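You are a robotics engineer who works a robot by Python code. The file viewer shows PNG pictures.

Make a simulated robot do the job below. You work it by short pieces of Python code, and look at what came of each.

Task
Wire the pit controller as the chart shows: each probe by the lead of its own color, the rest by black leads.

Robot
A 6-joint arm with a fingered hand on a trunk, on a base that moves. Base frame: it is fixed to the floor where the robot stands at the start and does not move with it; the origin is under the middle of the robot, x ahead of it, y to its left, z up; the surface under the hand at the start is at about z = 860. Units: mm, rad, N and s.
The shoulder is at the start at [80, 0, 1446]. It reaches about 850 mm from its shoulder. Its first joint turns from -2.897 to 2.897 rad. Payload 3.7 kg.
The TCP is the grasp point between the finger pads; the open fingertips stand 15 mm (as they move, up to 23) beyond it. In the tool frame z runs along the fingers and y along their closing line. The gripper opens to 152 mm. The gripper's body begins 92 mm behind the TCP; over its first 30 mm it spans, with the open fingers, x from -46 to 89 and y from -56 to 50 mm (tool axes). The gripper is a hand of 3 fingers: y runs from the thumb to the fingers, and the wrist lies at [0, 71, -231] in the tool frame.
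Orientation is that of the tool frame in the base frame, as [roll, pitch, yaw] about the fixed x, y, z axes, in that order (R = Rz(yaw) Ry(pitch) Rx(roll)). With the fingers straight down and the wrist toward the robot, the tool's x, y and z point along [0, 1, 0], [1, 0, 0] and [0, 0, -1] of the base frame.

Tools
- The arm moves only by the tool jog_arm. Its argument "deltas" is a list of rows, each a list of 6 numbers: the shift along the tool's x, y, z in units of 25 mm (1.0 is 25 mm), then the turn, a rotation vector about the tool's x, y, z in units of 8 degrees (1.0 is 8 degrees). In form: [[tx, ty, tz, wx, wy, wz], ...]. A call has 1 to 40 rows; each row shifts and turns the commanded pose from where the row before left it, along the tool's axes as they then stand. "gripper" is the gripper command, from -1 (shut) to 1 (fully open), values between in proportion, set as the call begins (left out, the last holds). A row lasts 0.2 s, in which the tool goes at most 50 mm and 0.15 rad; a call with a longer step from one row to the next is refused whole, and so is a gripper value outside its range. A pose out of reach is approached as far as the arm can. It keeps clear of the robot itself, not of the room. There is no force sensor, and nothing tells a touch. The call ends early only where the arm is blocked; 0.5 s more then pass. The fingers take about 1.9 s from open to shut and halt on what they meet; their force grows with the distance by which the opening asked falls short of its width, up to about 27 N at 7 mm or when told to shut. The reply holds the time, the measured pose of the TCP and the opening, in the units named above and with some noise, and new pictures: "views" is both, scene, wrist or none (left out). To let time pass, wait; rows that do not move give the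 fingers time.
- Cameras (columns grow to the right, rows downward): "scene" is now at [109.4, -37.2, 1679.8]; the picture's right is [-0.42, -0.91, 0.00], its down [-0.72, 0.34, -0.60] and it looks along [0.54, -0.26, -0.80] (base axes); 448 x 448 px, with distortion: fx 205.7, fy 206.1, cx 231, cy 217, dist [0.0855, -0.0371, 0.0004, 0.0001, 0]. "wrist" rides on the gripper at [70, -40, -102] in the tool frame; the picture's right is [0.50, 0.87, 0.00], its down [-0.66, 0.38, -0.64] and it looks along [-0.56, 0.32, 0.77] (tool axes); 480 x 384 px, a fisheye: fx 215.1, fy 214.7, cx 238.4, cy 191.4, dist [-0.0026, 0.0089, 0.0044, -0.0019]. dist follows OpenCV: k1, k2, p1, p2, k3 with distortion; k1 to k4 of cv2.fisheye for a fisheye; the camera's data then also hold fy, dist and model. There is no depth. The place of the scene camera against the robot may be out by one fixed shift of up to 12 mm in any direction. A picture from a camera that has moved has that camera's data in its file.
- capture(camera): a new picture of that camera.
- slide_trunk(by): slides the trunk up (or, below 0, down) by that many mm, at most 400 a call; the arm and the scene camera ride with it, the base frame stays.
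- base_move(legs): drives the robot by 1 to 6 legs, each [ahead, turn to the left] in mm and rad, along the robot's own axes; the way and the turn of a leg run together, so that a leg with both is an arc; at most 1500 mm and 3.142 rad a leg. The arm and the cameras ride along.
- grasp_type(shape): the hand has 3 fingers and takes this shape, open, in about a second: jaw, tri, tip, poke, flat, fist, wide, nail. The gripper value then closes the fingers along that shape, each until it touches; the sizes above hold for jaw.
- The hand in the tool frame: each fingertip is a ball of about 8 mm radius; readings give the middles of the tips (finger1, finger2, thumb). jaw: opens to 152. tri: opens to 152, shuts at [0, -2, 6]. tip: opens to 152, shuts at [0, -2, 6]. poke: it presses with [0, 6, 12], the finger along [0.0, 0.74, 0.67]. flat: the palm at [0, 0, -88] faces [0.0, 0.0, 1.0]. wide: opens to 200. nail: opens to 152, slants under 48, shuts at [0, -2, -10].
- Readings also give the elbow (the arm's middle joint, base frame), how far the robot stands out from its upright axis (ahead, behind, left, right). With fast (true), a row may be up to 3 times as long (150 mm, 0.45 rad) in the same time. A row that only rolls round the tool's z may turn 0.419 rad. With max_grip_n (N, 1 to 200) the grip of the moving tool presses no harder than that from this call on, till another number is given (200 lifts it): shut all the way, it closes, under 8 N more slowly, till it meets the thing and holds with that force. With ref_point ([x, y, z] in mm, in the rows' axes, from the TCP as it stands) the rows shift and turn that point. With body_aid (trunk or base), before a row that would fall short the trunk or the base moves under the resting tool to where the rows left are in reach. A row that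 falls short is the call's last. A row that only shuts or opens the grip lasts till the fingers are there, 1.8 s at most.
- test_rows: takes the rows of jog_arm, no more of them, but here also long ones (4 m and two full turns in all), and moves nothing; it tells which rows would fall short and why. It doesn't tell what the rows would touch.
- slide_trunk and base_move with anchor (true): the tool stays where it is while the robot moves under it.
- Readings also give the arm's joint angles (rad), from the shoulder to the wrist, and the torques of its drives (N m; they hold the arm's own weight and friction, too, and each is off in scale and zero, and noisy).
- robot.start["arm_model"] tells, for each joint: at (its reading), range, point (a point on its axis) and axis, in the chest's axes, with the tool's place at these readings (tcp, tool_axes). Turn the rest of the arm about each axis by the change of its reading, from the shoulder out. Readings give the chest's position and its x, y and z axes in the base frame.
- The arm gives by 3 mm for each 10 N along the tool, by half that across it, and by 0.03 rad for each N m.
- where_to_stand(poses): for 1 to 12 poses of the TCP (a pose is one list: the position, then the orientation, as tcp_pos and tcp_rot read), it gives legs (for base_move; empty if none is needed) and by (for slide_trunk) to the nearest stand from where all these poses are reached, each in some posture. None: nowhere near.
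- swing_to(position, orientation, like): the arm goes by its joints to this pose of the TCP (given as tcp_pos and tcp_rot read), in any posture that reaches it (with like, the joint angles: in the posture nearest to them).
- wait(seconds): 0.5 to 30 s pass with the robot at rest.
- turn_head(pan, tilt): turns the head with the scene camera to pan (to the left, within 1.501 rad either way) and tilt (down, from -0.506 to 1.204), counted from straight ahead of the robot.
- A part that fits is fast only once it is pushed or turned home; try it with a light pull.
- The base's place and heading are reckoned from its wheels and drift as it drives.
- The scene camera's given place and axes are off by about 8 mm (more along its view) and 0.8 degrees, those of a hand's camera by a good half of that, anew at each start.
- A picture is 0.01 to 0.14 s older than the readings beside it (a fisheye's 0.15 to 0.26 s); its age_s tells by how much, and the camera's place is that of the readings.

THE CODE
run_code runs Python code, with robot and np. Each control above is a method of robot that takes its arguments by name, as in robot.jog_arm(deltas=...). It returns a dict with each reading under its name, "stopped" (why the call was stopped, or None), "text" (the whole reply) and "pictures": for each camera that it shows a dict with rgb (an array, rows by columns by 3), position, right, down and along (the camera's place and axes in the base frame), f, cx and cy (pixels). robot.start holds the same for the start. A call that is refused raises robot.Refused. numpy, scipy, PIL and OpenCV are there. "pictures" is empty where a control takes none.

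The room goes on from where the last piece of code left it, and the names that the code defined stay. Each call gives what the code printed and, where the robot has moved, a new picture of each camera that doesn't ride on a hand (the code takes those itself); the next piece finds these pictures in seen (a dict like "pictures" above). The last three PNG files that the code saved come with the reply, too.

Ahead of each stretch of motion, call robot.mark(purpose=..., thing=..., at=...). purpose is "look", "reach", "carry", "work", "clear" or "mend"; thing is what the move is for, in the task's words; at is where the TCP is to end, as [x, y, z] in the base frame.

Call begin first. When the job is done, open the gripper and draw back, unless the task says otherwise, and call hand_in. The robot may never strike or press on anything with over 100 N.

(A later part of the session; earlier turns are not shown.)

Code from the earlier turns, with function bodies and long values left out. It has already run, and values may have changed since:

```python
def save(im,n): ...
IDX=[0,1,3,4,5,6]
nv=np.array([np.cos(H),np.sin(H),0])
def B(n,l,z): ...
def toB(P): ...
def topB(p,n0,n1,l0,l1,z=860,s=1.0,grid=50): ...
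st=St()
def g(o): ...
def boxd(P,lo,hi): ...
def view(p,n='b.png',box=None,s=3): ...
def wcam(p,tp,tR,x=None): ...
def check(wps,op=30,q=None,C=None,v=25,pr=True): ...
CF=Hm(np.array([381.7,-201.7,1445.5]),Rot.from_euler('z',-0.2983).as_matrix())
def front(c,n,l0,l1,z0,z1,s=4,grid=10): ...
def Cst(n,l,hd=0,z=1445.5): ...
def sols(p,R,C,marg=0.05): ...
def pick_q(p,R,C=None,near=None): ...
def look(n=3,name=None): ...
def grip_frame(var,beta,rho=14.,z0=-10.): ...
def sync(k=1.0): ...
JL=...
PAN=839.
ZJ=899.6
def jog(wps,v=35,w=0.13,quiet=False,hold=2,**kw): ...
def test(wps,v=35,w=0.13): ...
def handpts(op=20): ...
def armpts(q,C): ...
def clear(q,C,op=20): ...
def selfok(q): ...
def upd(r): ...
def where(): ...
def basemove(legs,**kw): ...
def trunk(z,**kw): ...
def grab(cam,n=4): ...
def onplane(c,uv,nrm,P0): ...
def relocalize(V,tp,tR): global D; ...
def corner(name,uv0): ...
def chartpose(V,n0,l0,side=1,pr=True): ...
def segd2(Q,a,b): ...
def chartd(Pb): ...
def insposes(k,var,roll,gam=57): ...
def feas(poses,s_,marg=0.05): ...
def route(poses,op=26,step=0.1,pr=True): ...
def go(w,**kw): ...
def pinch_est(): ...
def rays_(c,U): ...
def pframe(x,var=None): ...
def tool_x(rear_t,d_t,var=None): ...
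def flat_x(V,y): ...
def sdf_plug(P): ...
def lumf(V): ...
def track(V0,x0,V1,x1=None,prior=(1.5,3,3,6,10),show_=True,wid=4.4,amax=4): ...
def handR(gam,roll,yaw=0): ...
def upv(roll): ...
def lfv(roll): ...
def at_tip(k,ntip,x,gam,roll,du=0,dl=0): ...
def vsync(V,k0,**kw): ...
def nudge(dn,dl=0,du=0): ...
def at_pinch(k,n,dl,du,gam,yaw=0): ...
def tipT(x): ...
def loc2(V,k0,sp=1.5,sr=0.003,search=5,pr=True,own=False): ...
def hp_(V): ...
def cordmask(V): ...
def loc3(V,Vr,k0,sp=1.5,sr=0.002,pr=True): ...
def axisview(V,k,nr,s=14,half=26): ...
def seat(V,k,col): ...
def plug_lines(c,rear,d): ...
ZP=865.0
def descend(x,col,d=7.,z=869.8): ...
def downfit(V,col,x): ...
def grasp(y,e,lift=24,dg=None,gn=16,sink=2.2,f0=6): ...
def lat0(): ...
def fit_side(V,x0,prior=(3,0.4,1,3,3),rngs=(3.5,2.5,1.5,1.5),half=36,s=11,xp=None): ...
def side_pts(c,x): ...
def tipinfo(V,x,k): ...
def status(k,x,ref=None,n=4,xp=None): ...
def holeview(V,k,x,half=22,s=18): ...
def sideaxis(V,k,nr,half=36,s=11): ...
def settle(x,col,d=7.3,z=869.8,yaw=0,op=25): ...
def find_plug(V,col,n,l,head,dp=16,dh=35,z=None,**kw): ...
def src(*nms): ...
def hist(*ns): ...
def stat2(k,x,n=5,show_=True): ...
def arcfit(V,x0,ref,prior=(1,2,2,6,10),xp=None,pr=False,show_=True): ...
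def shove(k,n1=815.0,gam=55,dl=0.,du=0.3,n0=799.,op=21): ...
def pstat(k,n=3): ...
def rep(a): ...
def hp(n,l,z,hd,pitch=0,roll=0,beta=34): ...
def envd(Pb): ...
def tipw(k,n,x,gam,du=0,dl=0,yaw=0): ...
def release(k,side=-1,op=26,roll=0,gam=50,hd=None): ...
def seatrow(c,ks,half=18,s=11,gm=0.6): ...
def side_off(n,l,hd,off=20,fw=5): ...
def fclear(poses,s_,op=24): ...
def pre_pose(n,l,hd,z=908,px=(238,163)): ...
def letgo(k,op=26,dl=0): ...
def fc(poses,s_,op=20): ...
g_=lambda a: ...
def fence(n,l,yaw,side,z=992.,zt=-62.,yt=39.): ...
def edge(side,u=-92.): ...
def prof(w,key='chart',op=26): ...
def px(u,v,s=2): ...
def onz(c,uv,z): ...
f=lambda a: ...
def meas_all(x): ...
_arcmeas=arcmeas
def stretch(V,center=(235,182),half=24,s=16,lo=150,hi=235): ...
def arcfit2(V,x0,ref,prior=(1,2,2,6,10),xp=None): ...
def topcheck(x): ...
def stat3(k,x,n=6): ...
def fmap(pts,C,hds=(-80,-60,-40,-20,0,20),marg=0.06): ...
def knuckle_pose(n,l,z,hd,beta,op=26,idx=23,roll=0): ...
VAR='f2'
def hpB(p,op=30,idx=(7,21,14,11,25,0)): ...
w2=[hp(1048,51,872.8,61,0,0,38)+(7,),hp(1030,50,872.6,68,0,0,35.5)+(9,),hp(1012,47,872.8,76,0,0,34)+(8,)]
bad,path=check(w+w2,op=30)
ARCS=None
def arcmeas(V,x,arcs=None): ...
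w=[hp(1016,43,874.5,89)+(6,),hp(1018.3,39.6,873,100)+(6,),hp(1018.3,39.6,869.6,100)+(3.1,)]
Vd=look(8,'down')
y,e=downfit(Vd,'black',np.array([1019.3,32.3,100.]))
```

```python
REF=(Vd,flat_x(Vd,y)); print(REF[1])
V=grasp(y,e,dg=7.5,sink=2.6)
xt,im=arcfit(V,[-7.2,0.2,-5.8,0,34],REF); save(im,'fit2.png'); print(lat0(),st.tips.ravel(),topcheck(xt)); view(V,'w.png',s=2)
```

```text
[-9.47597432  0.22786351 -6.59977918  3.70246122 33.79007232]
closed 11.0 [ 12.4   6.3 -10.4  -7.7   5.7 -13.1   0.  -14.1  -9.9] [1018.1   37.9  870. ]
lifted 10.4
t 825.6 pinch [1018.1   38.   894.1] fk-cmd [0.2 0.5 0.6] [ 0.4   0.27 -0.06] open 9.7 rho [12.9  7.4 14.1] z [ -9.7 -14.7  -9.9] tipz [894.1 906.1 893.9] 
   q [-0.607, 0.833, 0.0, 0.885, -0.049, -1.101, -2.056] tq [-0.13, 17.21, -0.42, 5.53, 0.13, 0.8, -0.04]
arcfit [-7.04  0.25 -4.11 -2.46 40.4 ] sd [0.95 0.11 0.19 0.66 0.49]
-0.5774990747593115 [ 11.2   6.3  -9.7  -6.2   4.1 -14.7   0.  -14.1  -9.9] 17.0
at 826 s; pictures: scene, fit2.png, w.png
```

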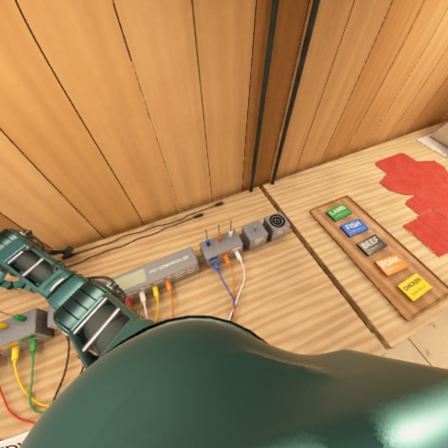

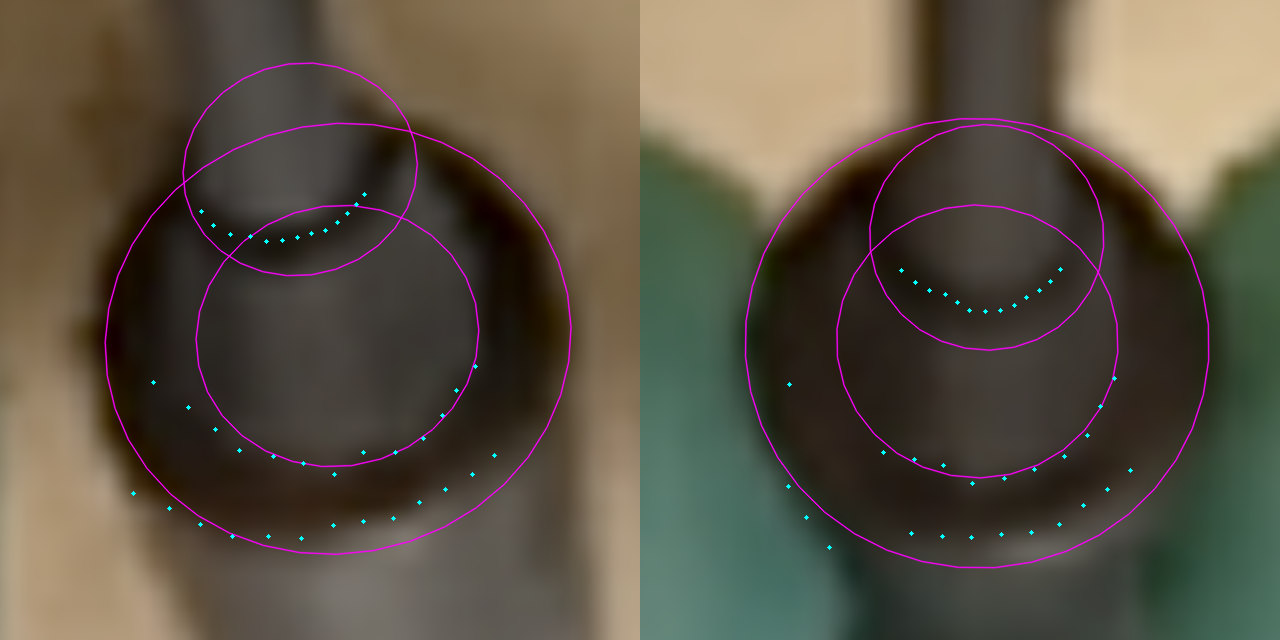

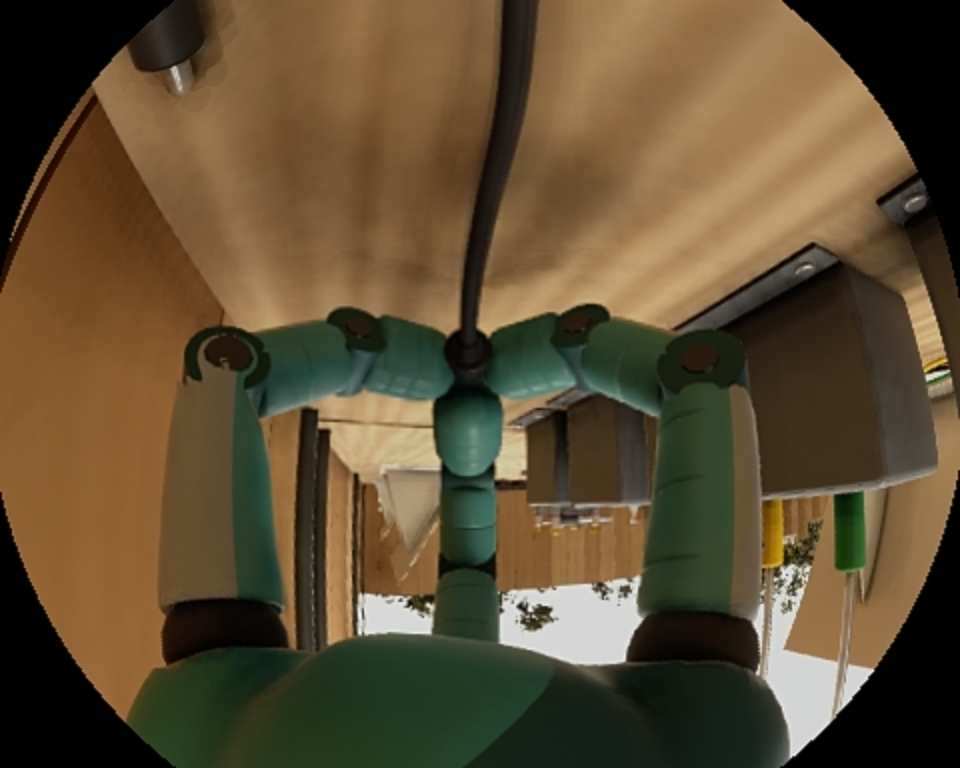

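```python
XP=xt.copy()
mid=[hp(1008,25,985,92,6),hp(1000,-25,1115,80,26),hp(998,-120,1255,72,55),hp(996,-220,1400,68,70),hp(992,-300,1562,66,78)]
w,cl=route(mid,op=10); print([tuple(toB(p+R@grip_frame(VAR,0)[0]).round().astype(int).tolist()) for p,R,_ in w[::3]])
for p in mid: print(pick_q(*p).round(2))
C3=Cst(160,-374,0,1300)
fmap([(700,-302,1562),(650,-520,1535),(580,-690,1470),(572,-692,1420),(575,-630,1375),(600,-530,1290),(665,-435,1165),(740,-390,1040)],C3,hds=(20,30,40,50,60,70))
```

```text
rows 25 qend [ 0.33  1.34  0.    1.99  0.9  -1.7  -0.79] {'table': 55, 'wall': 22, 'boxes': 57, 'probes': 56, 'chart': 46, 'plugs': 98} selfok True
[(1018, 36, 924), (1011, 17, 1012), (1007, -13, 1091), (1010, -60, 1173), (998, -120, 1255), (1006, -170, 1331), (996, -220, 1400), (1003, -262, 1481), (992, -300, 1562)]
[-0.6   0.76  0.    1.35 -0.09 -1.46 -1.86]
[-0.47  0.7   0.    1.86  0.07 -1.72 -1.61]
[-0.18  0.68  0.    2.21  0.42 -1.68 -1.27]
[ 0.1   0.93  0.    2.24  0.7  -1.72 -0.99]
[ 0.33  1.34  0.    1.99  0.9  -1.7  -0.79]
    (700, -302, 1562) [(20, [90, 90]), (30, [90, 90]), (40, [90, 90]), (50, [80, 90]), (60, [70, 90]), (70, [60, 90])]
    (650, -520, 1535) [(20, [90, 90]), (30, [80, 90]), (40, [70, 90]), (50, [60, 90]), (60, [60, 90]), (70, [50, 90])]
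    (580, -690, 1470) [(20, [60, 90]), (30, [60, 90]), (40, [50, 90]), (50, [50, 90]), (60, [50, 90]), (70, [60, 90])]
    (572, -692, 1420) [(20, [60, 90]), (30, [60, 90]), (40, [50, 90]), (50, [50, 90]), (60, [60, 90]), (70, [60, 90])]
    (575, -630, 1375) [(20, [60, 90]), (30, [60, 90]), (40, [60, 90]), (50, [50, 90]), (60, [60, 90]), (70, [60, 90])]
    (600, -530, 1290) [(20, []), (30, [90, 90]), (40, [60, 90]), (50, [60, 90]), (60, [50, 90]), (70, [60, 90])]
    (665, -435, 1165) [(20, [80, 90]), (30, [70, 90]), (40, [50, 90]), (50, [40, 90]), (60, [40, 90]), (70, [40, 90])]
    (740, -390, 1040) [(20, [20, 90]), (30, [20, 90]), (40, [10, 90]), (50, [10, 90]), (60, [0, 90]), (70, [0, 90])]
at 826 s; pictures: none, as the robot has not moved
```

```python
w=[(p,R,30) for p,R,_ in w]
ROLL=29; tgt=at_tip('cDAMPER',829,xt,45,29)[0]; ROLL=0
robot.mark(purpose='carry',thing='black lead over the controller to its DAMPER jack',at=list(map(float,tgt)))
if min(cl.values())>12 and go(w,hold=3):
    V=look(6,'lift'); x_,im=arcfit(V,xt,REF); save(im,'fit2.png'); view(V,'w.png',s=2); print(st.tips.ravel(),topcheck(x_))
    S=grab('scene',4); view(S,'s.png',s=2)
```

```text
test(42 rows): every row is in reach
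t 836.6 pinch [ 993.6 -300.2 1561.8] fk-cmd [ 1.7 -0.2 -0.2] [-0.1   0.15 -0.08] open 10.3 rho [12.9  8.6 14.1] z [ -9.7 -12.1 -10.2] tipz [1562.4 1575.4 1561.1] 
   q [0.325, 1.337, 0.0, 1.983, 0.894, -1.696, -0.794] tq [-0.46, 14.39, -0.73, 0.43, -0.17, 1.31, 0.05]
arcfit [-7.48  0.55 -2.3  -2.54 38.8 ] sd [0.97 0.1  0.24 0.66 0.68]
[ 11.2   6.3  -9.7  -6.8   5.2 -12.1   0.8 -14.1 -10.2] 13.7
at 841 s; pictures: scene, fit2.png, w.png, s.png
```

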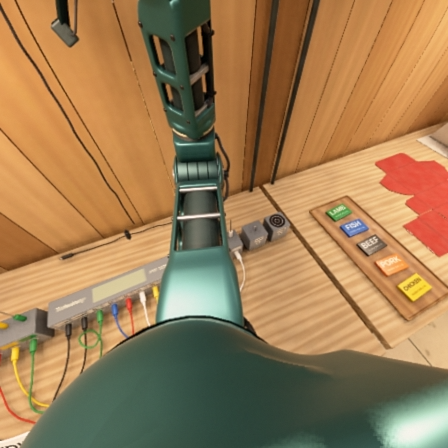

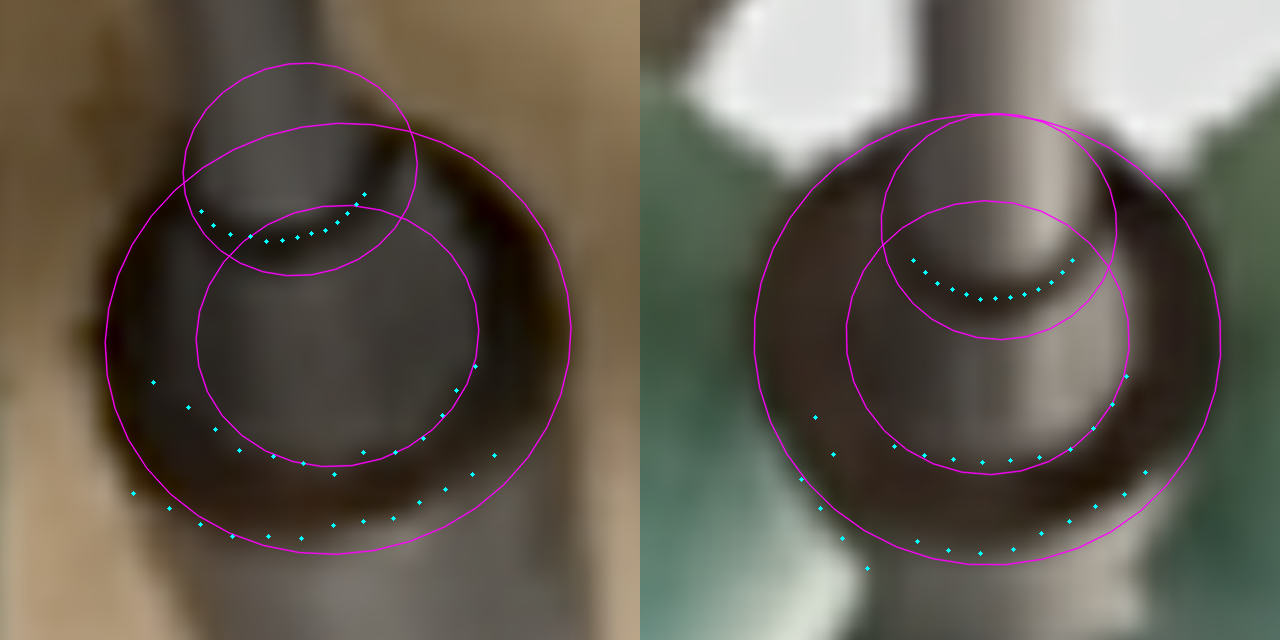

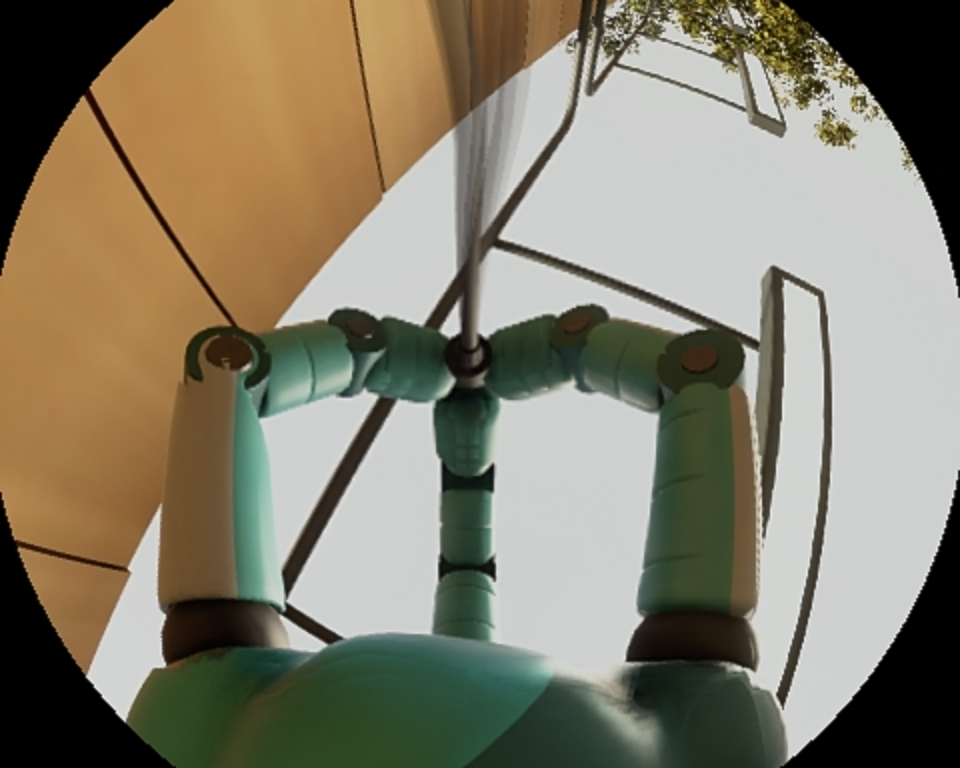

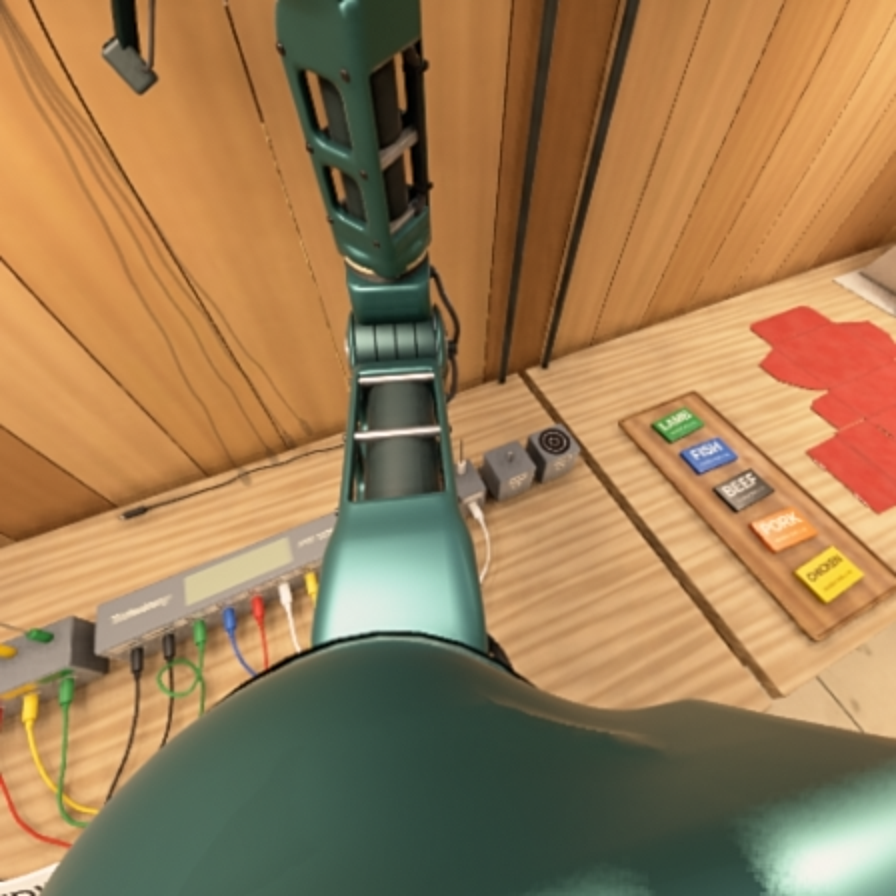

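```python
xt=np.array([-7.2,0.4,-3.2,-2.5,39.]); 
r=basemove([[-296,0]])
mid=[hp(650,-520,1535,54,76),hp(578,-690,1472,46,76),hp(570,-692,1428,45,75),hp(572,-630,1385,46,74),hp(596,-530,1300,48,72),hp(664,-435,1170,48,58),hp(738,-398,1040,32,25)]
w,cl=route(mid,op=10); print([tuple(toB(p+R@grip_frame(VAR,0)[0]).round().astype(int).tolist()) for p,R,_ in w[::3]])
w=[(p,R,30) for p,R,_ in w]
if not r['stopped'] and min(cl.values())>12 and go(w,hold=3):
    V=look(8,'laid'); x_,im=arcfit(V,xt,REF); save(im,'fit2.png'); view(V,'w.png',s=2); print(st.tips.ravel(),topcheck(x_))
    S=grab('scene',6); save(topB(S,420,900,-850,-150,z=865,s=2),'t.png')
```

```text
base [ 162.  -372.2 1300. ] hd -0.2
t 846.7 pinch [ 699.9 -302.9 1561.3] fk-cmd [ 1.8 -0.9 -0.8] [ 0.    0.18 -0.17] open 10.3 rho [13.4  9.4 14.1] z [-10.9 -10.6 -10.2] tipz [1561.6 1576.2 1560.5] 
   q [0.325, 1.335, 0.0, 1.983, 0.892, -1.696, -0.794] tq [-0.14, 14.69, -0.51, 0.24, -0.14, 1.32, 0.04]
rows 33 qend [ 0.19  0.36  0.    2.19 -0.07 -1.71 -1.52] {'table': 79, 'wall': 347, 'boxes': 128, 'probes': 134, 'chart': 186, 'plugs': 141} selfok True
[(699, -334, 1557), (686, -429, 1545), (649, -519, 1536), (624, -607, 1504), (577, -689, 1473), (571, -672, 1414), (581, -607, 1362), (595, -530, 1300), (646, -477, 1225), (684, -430, 1146), (726, -411, 1077)]
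test(57 rows): every row is in reach
t 860.5 pinch [ 737.6 -398.6 1038.5] fk-cmd [-0.4 -0.6 -1.5] [ 0.07  0.13 -0.12] open 10.8 rho [13.4  8.5 14.1] z [-10.9 -11.7 -10.2] tipz [1039.6 1052.6 1038. ] 
   q [0.19, 0.354, 0.0, 2.189, -0.073, -1.71, -1.518] tq [-0.25, 11.11, -0.78, 3.93, 0.09, 1.01, 0.06]
arcfit [-7.86  0.72 -2.02 -1.69 39.48] sd [0.94 0.07 0.16 0.57 0.47]
[ 11.4   7.1 -10.9  -7.8   3.3 -11.7   0.8 -14.1 -10.2] 13.2
at 860 s; pictures: scene, fit2.png, w.png, t.png
```

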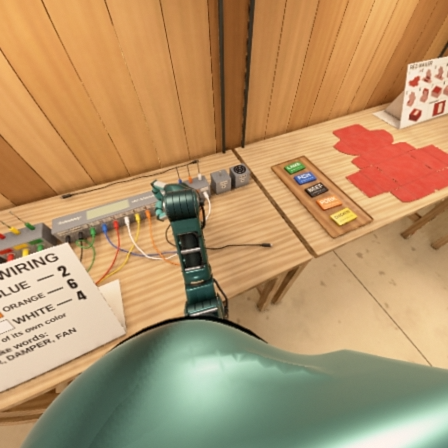

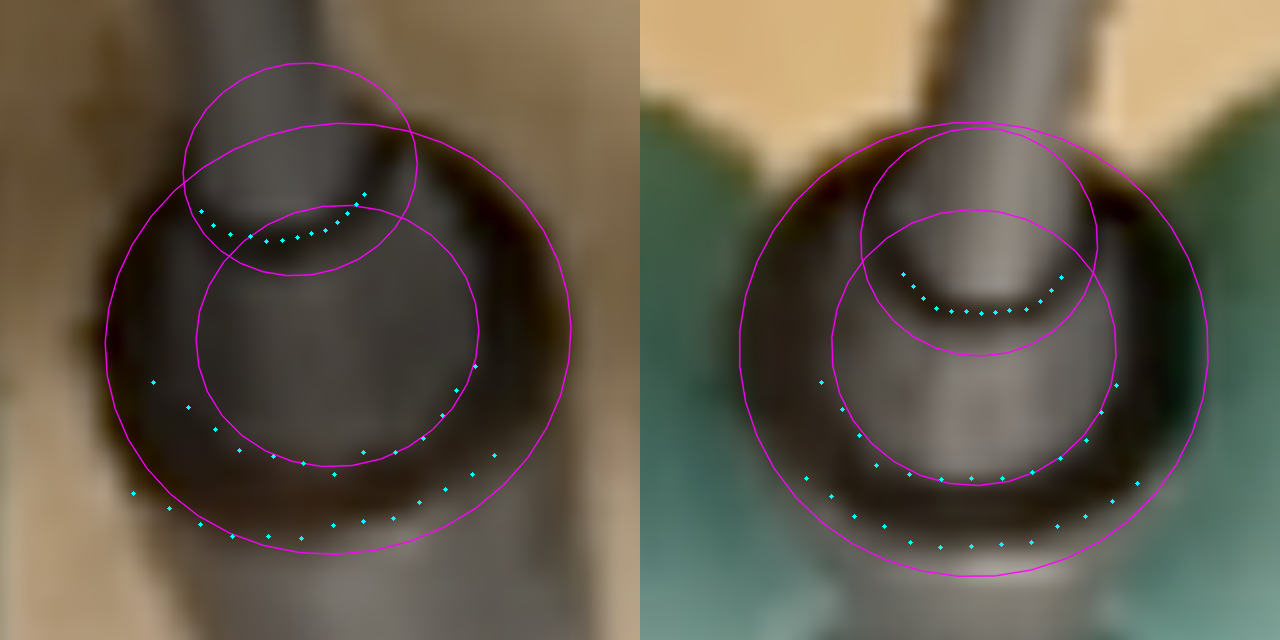

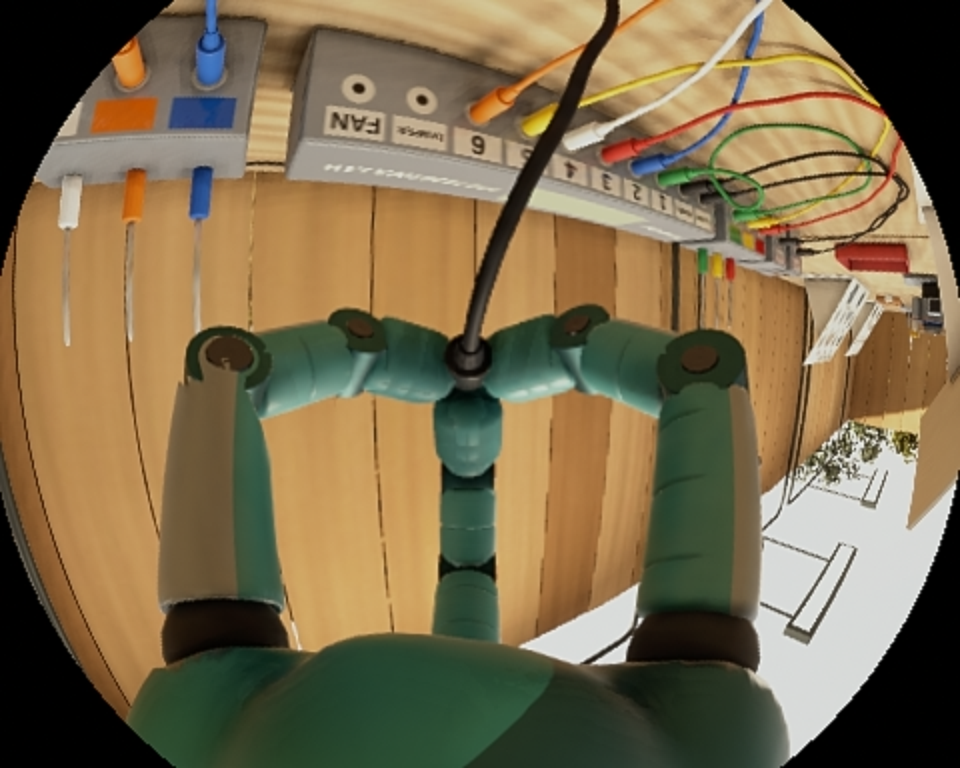

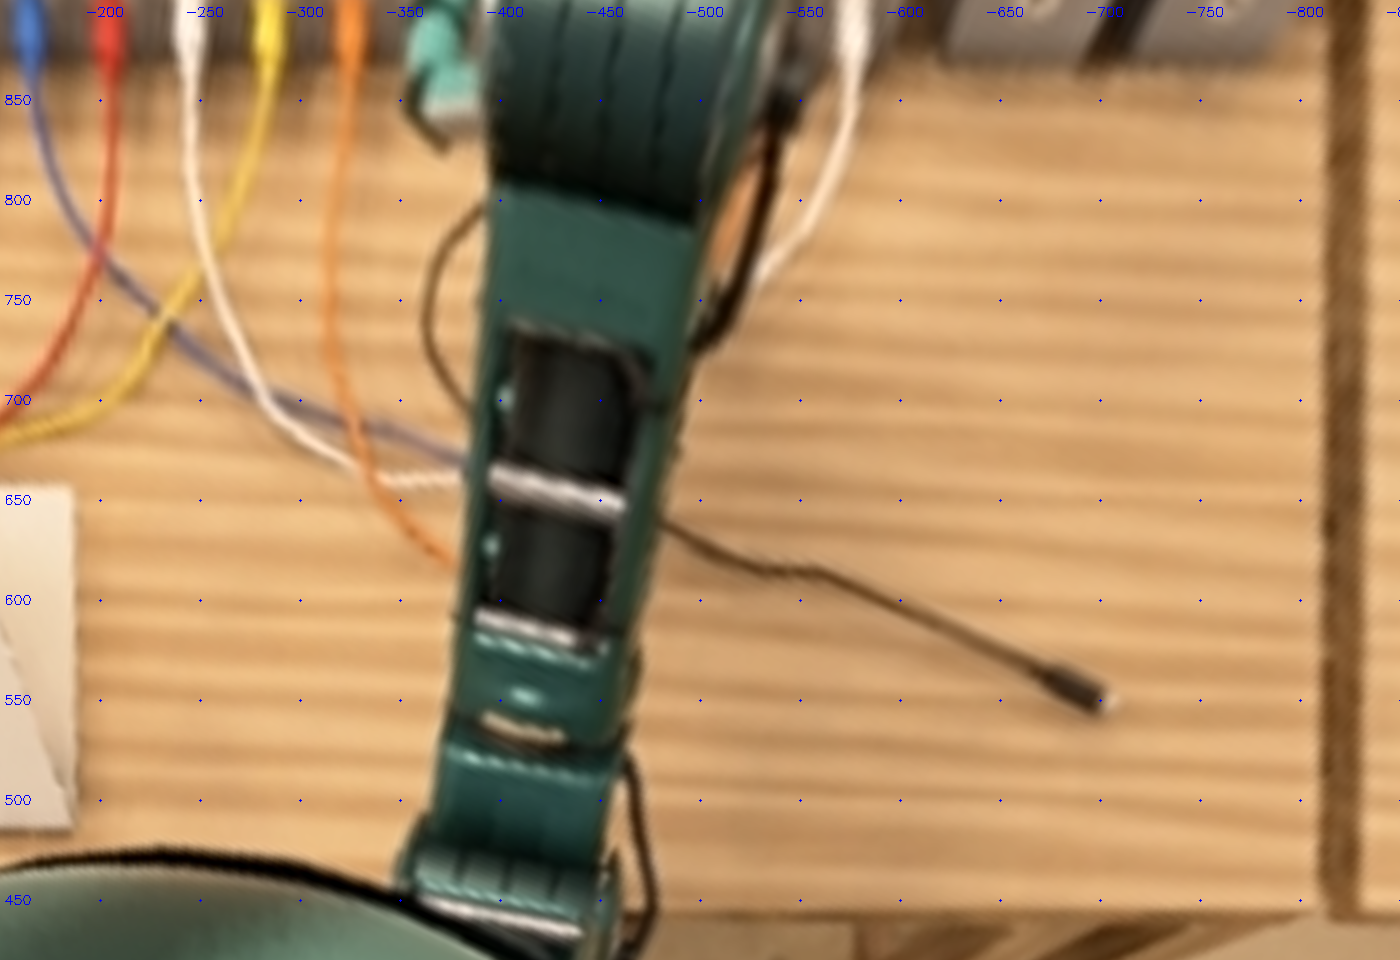

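```python
K='cDAMPER'; ROLL=29
tp,tR=loc2(V,K,own=True,sp=4,sr=0.004,search=8); print(toB(tp-V['tp']))
save(front(wcam(V,tp,tR),PAN,-470,-270,860,940,s=6),'f.png')
xt=np.array([-7.5,0.6,-2.5,-1.7,40.5]); XP=xt.copy()
if np.linalg.norm(tp-V['tp'])<9:
    relocalize(V,tp,tR); sync()
    tg=at_tip(K,829,xt,46,ROLL)
    w,cl=route([hp(768,-376,948,8,8,20,42),tg],op=10); w=[(p,R,28) for p,R,_ in w]
    if min(cl.values())>1 and go(w,hold=3):
        V=look(8,'pre'); tp,tR=vsync(V,K,own=True,sp=2.5); VPRE=wcam(V,tp,tR); T0q=np.array(st.r['joint torques'])[IDX]; WPIN=0
        V,x_,im=stat2(K,xt,n=8); print(x_.round(2),topcheck(x_)); save(im,'fit2.png'); view(V,'w.png',s=2)
```

```text
loc2 [-3.23  1.63 -1.2 ] [0.01 0.03 0.02] [('cDAMPER', [0.0, -0.0]), ('cFAN', [-0.0, 0.0])]
[-3.23360014  1.62555215 -1.19803098]
base [ 158.7 -370.8 1300. ] hd -0.1
rows 7 qend [ 0.08  0.45  0.    1.57 -0.08 -1.65 -0.84] {'table': 9, 'wall': 275, 'boxes': 7, 'probes': 84, 'chart': 155, 'plugs': 10} selfok True
test(9 rows): every row is in reach
t 863.4 pinch [ 799.9 -366.   900.5] fk-cmd [ 1.  -0.4  1.4] [-0.06 -0.22  0.17] open 10.4 rho [13.4  8.5 14.1] z [-10.9 -11.7 -10.2] tipz [907.2 910.9 894.4] 
   q [0.077, 0.449, 0.0, 1.566, -0.08, -1.649, -0.84] tq [-0.45, 12.31, -0.9, 5.12, 0.1, 0.69, -0.01]
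loc2 [-0.05 -0.06 -0.61] [ 0.  0. -0.] [('cFAN', [-0.0, -0.0])]
base [ 158.7 -370.9 1300. ] hd -0.1
arcfit [-7.69  0.72 -2.14 -2.09 40.96] sd [0.95 0.08 0.15 0.54 0.44]
  pinch [799.8  -0.4   0.5] rear [792.3   0.1  -2.3] tip [829.7  -0.    1.1] pitch 5.1 yaw -0.1 lag [-0.  0.  0.] F [0. 0. 0.] tips [ 11.4   7.1 -10.9  -7.8   3.3 -11.7   0.8 -14.1 -10.2]
[-7.69  0.72 -2.14 -2.09 40.96] 13.6
at 863 s; pictures: scene, f.png, fit2.png, w.png
```

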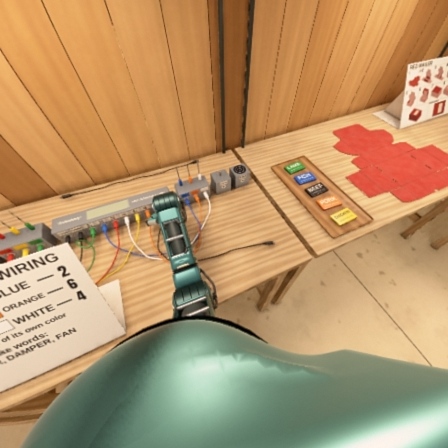

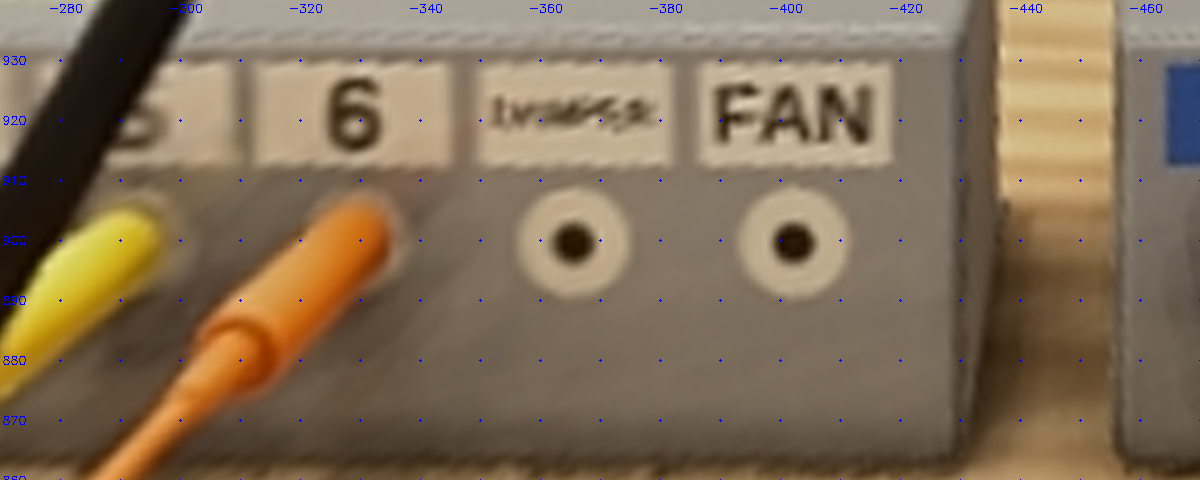

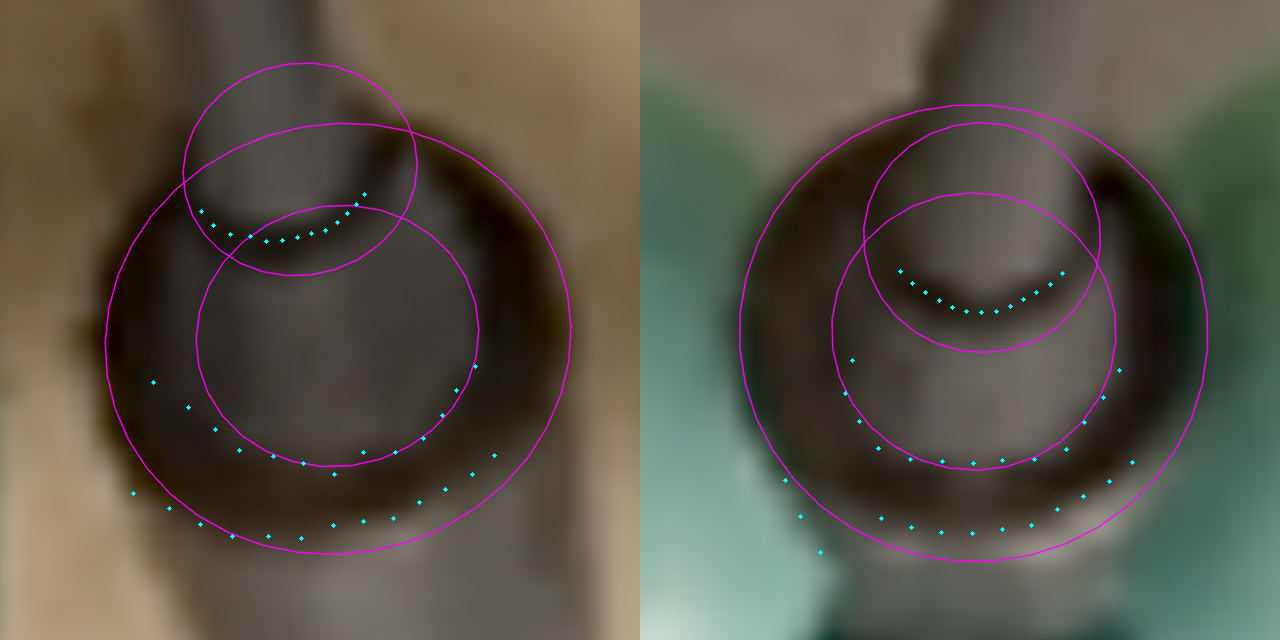

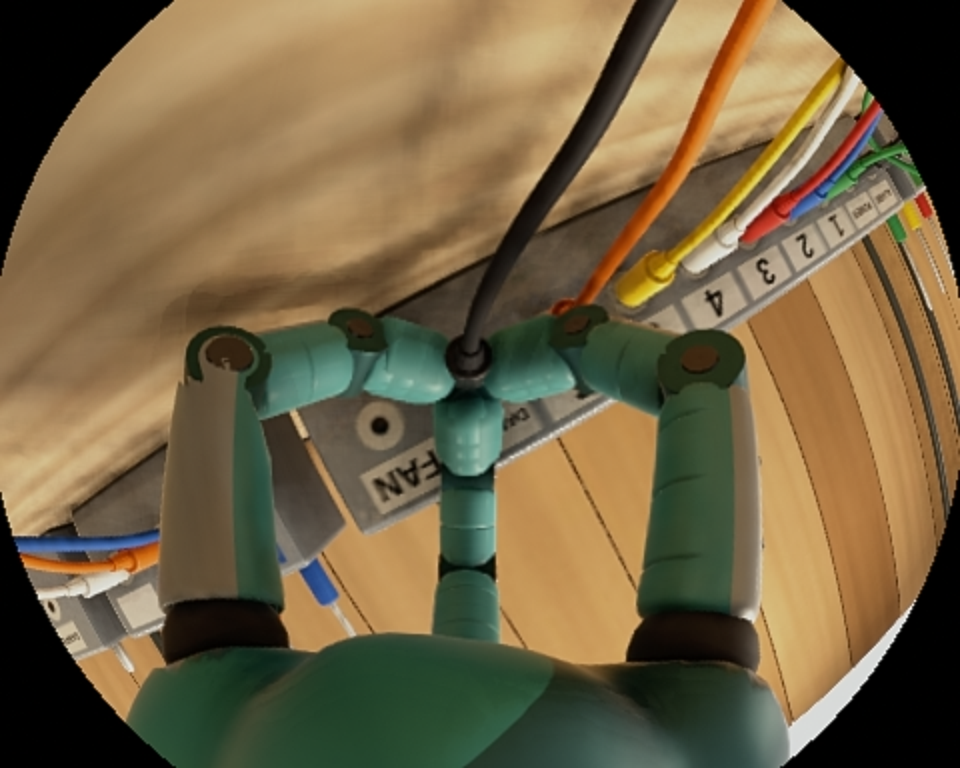

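```python
xt=x_.copy(); XP=xt.copy(); im0=axisview(V,K,792.3,s=12,half=26)
robot.mark(purpose='work',thing='push black plug into the DAMPER jack of the controller',at=list(map(float,nudge(18))))
jog([(nudge(6.5,-0.2,-0.3),st.cR,4),(nudge(13.3,-0.2,-0.1),st.cR,2)],hold=2,quiet=True)
V,x_,im=stat2(K,xt,n=8); print(x_.round(2),topcheck(x_)); save(im,'b.png'); save(np.hstack([im0,axisview(V,K,805.5,s=12,half=26)]),'a.png')
```

```text
arcfit [-7.99  0.71 -2.11 -2.77 39.96] sd [0.95 0.07 0.17 0.6  0.48]
  pinch [810.9  -0.8   0.9] rear [803.2  -0.4  -2.2] tip [840.4  -0.6   2.6] pitch 7.3 yaw -0.3 lag [-2.2 -0.1  0.7] F [ 5.5 -0.3 -2. ] tips [ 11.4   7.1 -10.9  -5.5   3.2 -14.6   0.8 -14.1 -10.2]
[-7.99  0.71 -2.11 -2.77 39.96] 14.2
at 865 s; pictures: scene, b.png, a.png
```

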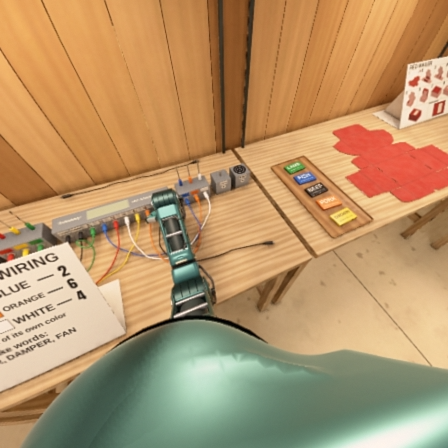

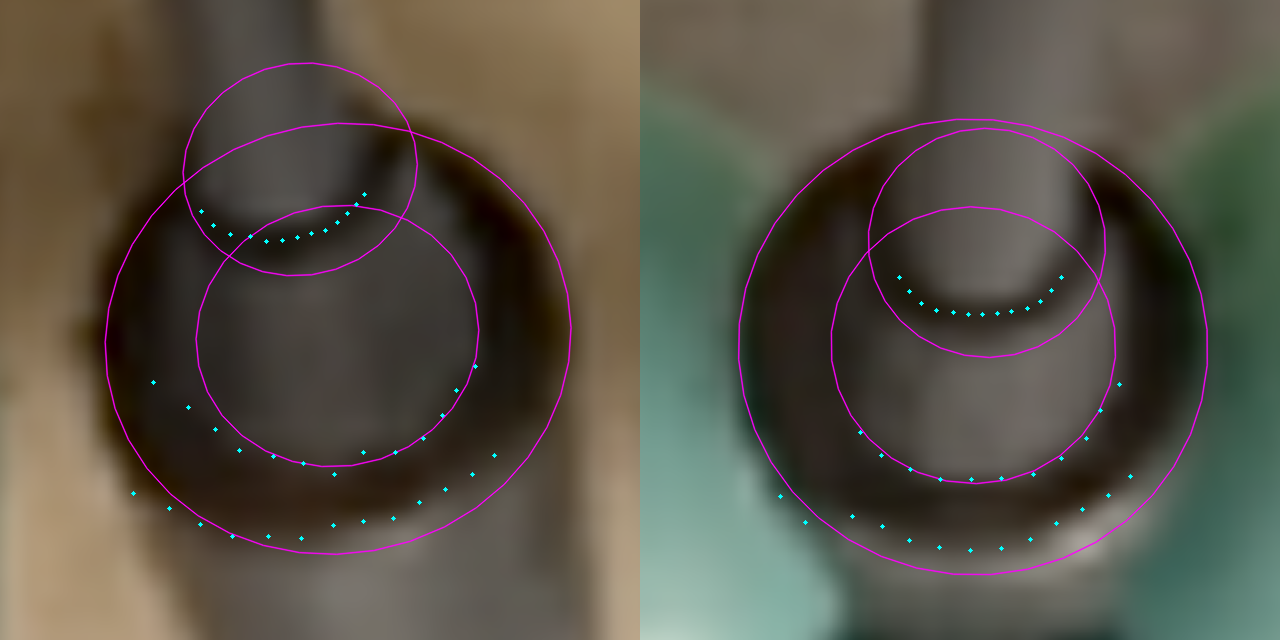

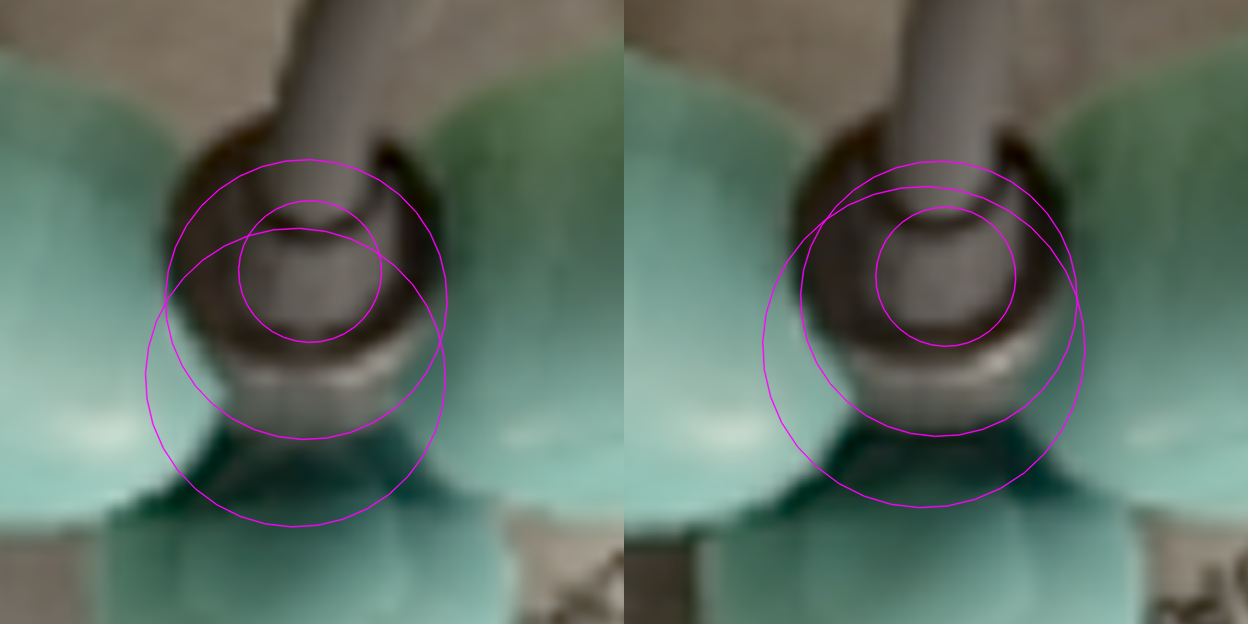

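```python
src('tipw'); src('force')
def fclr(p,op=1):
    P=handpts(op); Pb=toB(P[:,:3]@p[1].T+p[0]); d=boxd(Pb,(839,-780,858),(906,308,935))-P[:,3]; i=d.argmin(); return round(float(d[i]),1),int(i),Pb[i].round(0).tolist()
print('now',fclr(V['loc']))
for g_ in(46,50,52,54,57):
    for nt in(840,842.5):
        p=tipw(K,nt,xt,g_,0.3,0,-2); print(g_,nt,(np.array([nv,lfv(ROLL),upv(ROLL)])@(p[0]+p[1]@grip_frame(VAR,0)[0]-B(0,JL[K],ZJ))).round(1),fclr(p))
for a in[(813,0,0,52),(813,0,2,55),(815,0,2,57),(817.5,0,3,58.5),(817.5,0,3,61)]: print(a,fclr(at_pinch(K,*a)),clear(pick_q(*at_pinch(K,*a)),CF,10))
```

```text
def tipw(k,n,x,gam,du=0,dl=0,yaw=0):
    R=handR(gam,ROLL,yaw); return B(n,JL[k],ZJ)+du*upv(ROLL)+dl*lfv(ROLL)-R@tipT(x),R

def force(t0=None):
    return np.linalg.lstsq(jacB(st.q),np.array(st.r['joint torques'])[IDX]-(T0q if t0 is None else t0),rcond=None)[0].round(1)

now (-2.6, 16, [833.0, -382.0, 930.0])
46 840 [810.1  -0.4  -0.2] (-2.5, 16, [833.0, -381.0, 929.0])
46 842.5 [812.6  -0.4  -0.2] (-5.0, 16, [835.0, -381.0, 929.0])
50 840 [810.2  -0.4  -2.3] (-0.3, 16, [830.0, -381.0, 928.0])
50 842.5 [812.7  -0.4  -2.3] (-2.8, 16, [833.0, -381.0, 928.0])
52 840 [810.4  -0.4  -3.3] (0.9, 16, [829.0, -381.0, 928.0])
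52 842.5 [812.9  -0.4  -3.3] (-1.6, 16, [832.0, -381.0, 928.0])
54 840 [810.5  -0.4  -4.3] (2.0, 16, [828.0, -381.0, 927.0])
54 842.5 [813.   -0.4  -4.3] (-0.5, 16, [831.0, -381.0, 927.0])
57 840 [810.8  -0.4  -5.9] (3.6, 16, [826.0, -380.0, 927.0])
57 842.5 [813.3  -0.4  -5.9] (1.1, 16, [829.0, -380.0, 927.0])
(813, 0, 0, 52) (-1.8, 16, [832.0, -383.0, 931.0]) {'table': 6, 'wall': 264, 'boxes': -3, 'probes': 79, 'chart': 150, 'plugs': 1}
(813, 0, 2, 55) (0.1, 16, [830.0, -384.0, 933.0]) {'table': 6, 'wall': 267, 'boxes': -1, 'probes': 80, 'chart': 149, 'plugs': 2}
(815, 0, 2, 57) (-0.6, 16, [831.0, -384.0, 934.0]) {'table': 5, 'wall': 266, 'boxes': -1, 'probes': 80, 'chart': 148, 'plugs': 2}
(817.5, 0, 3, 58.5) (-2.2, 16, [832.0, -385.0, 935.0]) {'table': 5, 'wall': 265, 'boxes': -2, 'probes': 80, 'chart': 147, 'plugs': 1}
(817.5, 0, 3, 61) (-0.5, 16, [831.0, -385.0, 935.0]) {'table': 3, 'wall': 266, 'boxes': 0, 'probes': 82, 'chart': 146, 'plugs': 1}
at 865 s; pictures: none, as the robot has not moved
```

```python
w=[tipw(K,841.6,xt,50,0.0,0.2,-2)+(2.,),tipw(K,843,xt,53.5,0.0,0.2,-2)+(1.6,)]
check(w,op=10); jog(w,hold=3,quiet=True)
V,x_,im=stat2(K,np.array([-7.8,0.7,-2.2,-2,43]),n=8); print(x_.round(2),topcheck(x_)); save(im,'b.png'); save(axisview(V,K,805.5,s=12,half=32),'a.png')
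```

```text
ik err 0.0000 margins [2.8  1.56 1.01 2.76 0.45 2.21] maxstep 0.06 qend [ 0.05  0.4   0.    1.56 -0.1  -1.49 -0.74] {'table': 1, 'wall': 264, 'boxes': -3, 'probes': 79, 'chart': 151, 'plugs': -4}
arcfit [-7.85  0.76 -1.98 -3.26 45.03] sd [0.96 0.08 0.1  0.67 0.4 ]
  pinch [811.8   0.3  -2.7] rear [804.3   0.8  -5.9] tip [841.4   0.   -0. ] pitch 9.0 yaw -1.1 lag [-1.7  0.5  1.8] F [ 5.2  0.7 -2.8] tips [ 11.4   7.1  -9.5  -8.5   5.  -11.2   0.8 -14.1 -10.2]
[-7.85  0.76 -1.98 -3.26 45.03] 14.8
at 867 s; pictures: scene, b.png, a.png
```

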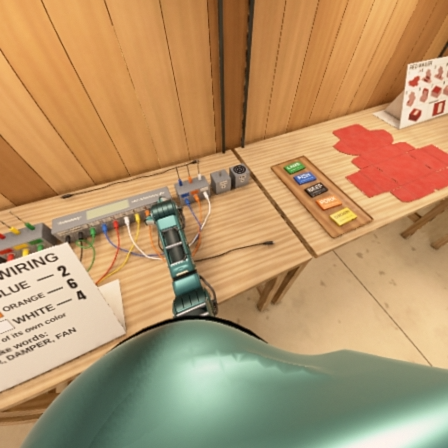

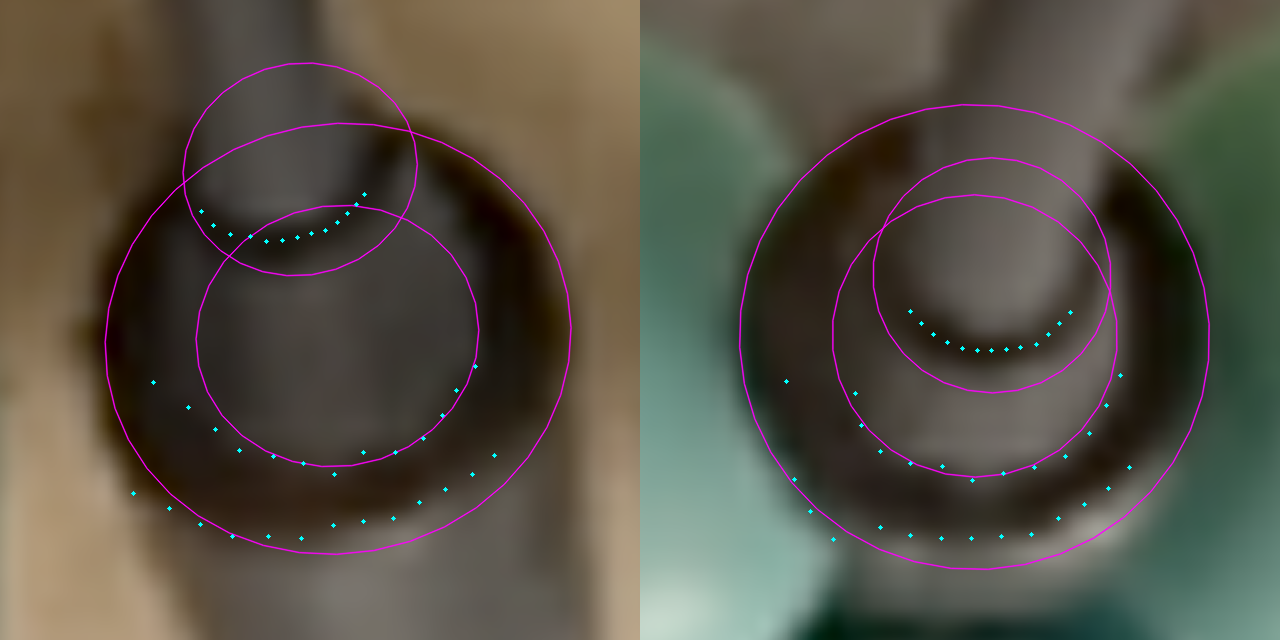

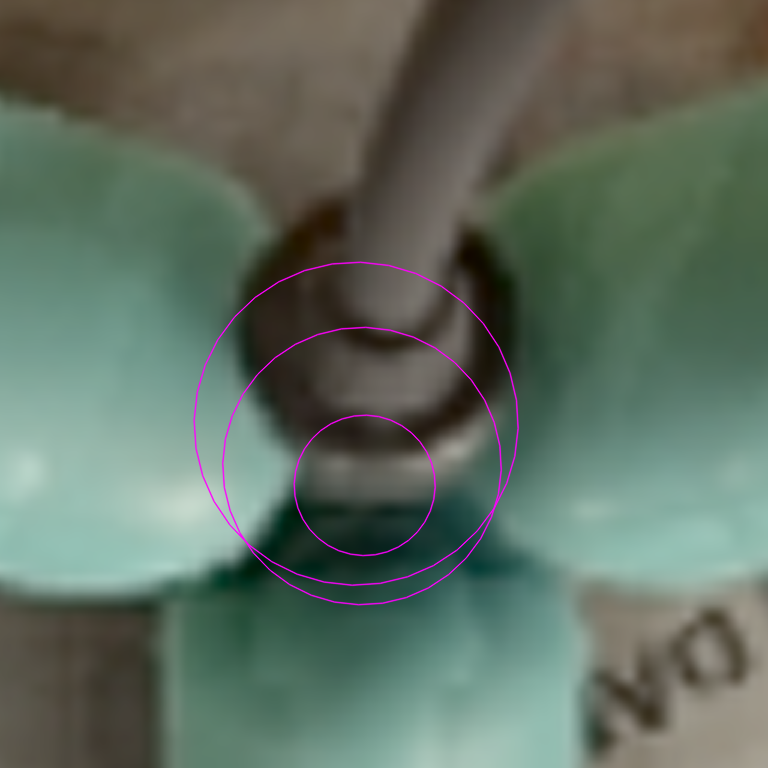

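```python
w=[at_pinch(K,814,-0.8,-0.8,54.5,-2)+(1.6,),at_pinch(K,815.3,-0.9,1.9,56,-1.5)+(1.3,),at_pinch(K,817,-0.9,2.3,57,-1.5)+(1.3,)]
check(w,op=10); jog(w,hold=3,quiet=True)
V,x_,im=stat2(K,np.array([-7.8,0.7,-2.0,-1.5,55]),n=8); print(x_.round(2),topcheck(x_)); save(im,'b.png'); save(axisview(V,K,807,s=12,half=32),'a.png')
```

```text
ik err 0.0000 margins [2.81 1.54 0.98 2.74 0.52 2.27] maxstep 0.02 qend [ 0.05  0.38  0.    1.58 -0.12 -1.45 -0.7 ] {'table': 3, 'wall': 264, 'boxes': -3, 'probes': 78, 'chart': 151, 'plugs': 0}
arcfit [-7.82  1.72 -3.1  -7.31 64.45] sd [0.98 0.07 0.3  0.73 0.6 ]
  pinch [814.6   0.3   1.1] rear [806.4   1.8  -0.9] tip [843.4  -2.1  -6. ] pitch -7.9 yaw -6.0 lag [-2.4  1.1 -1.3] F [ 2.6 -2.3  3.8] tips [ 12.4   6.4 -11.1  -6.9   4.4 -12.2   0.8 -14.1 -10.2]
[-7.82  1.72 -3.1  -7.31 64.45] 17.7
at 870 s; pictures: scene, b.png, a.png
```

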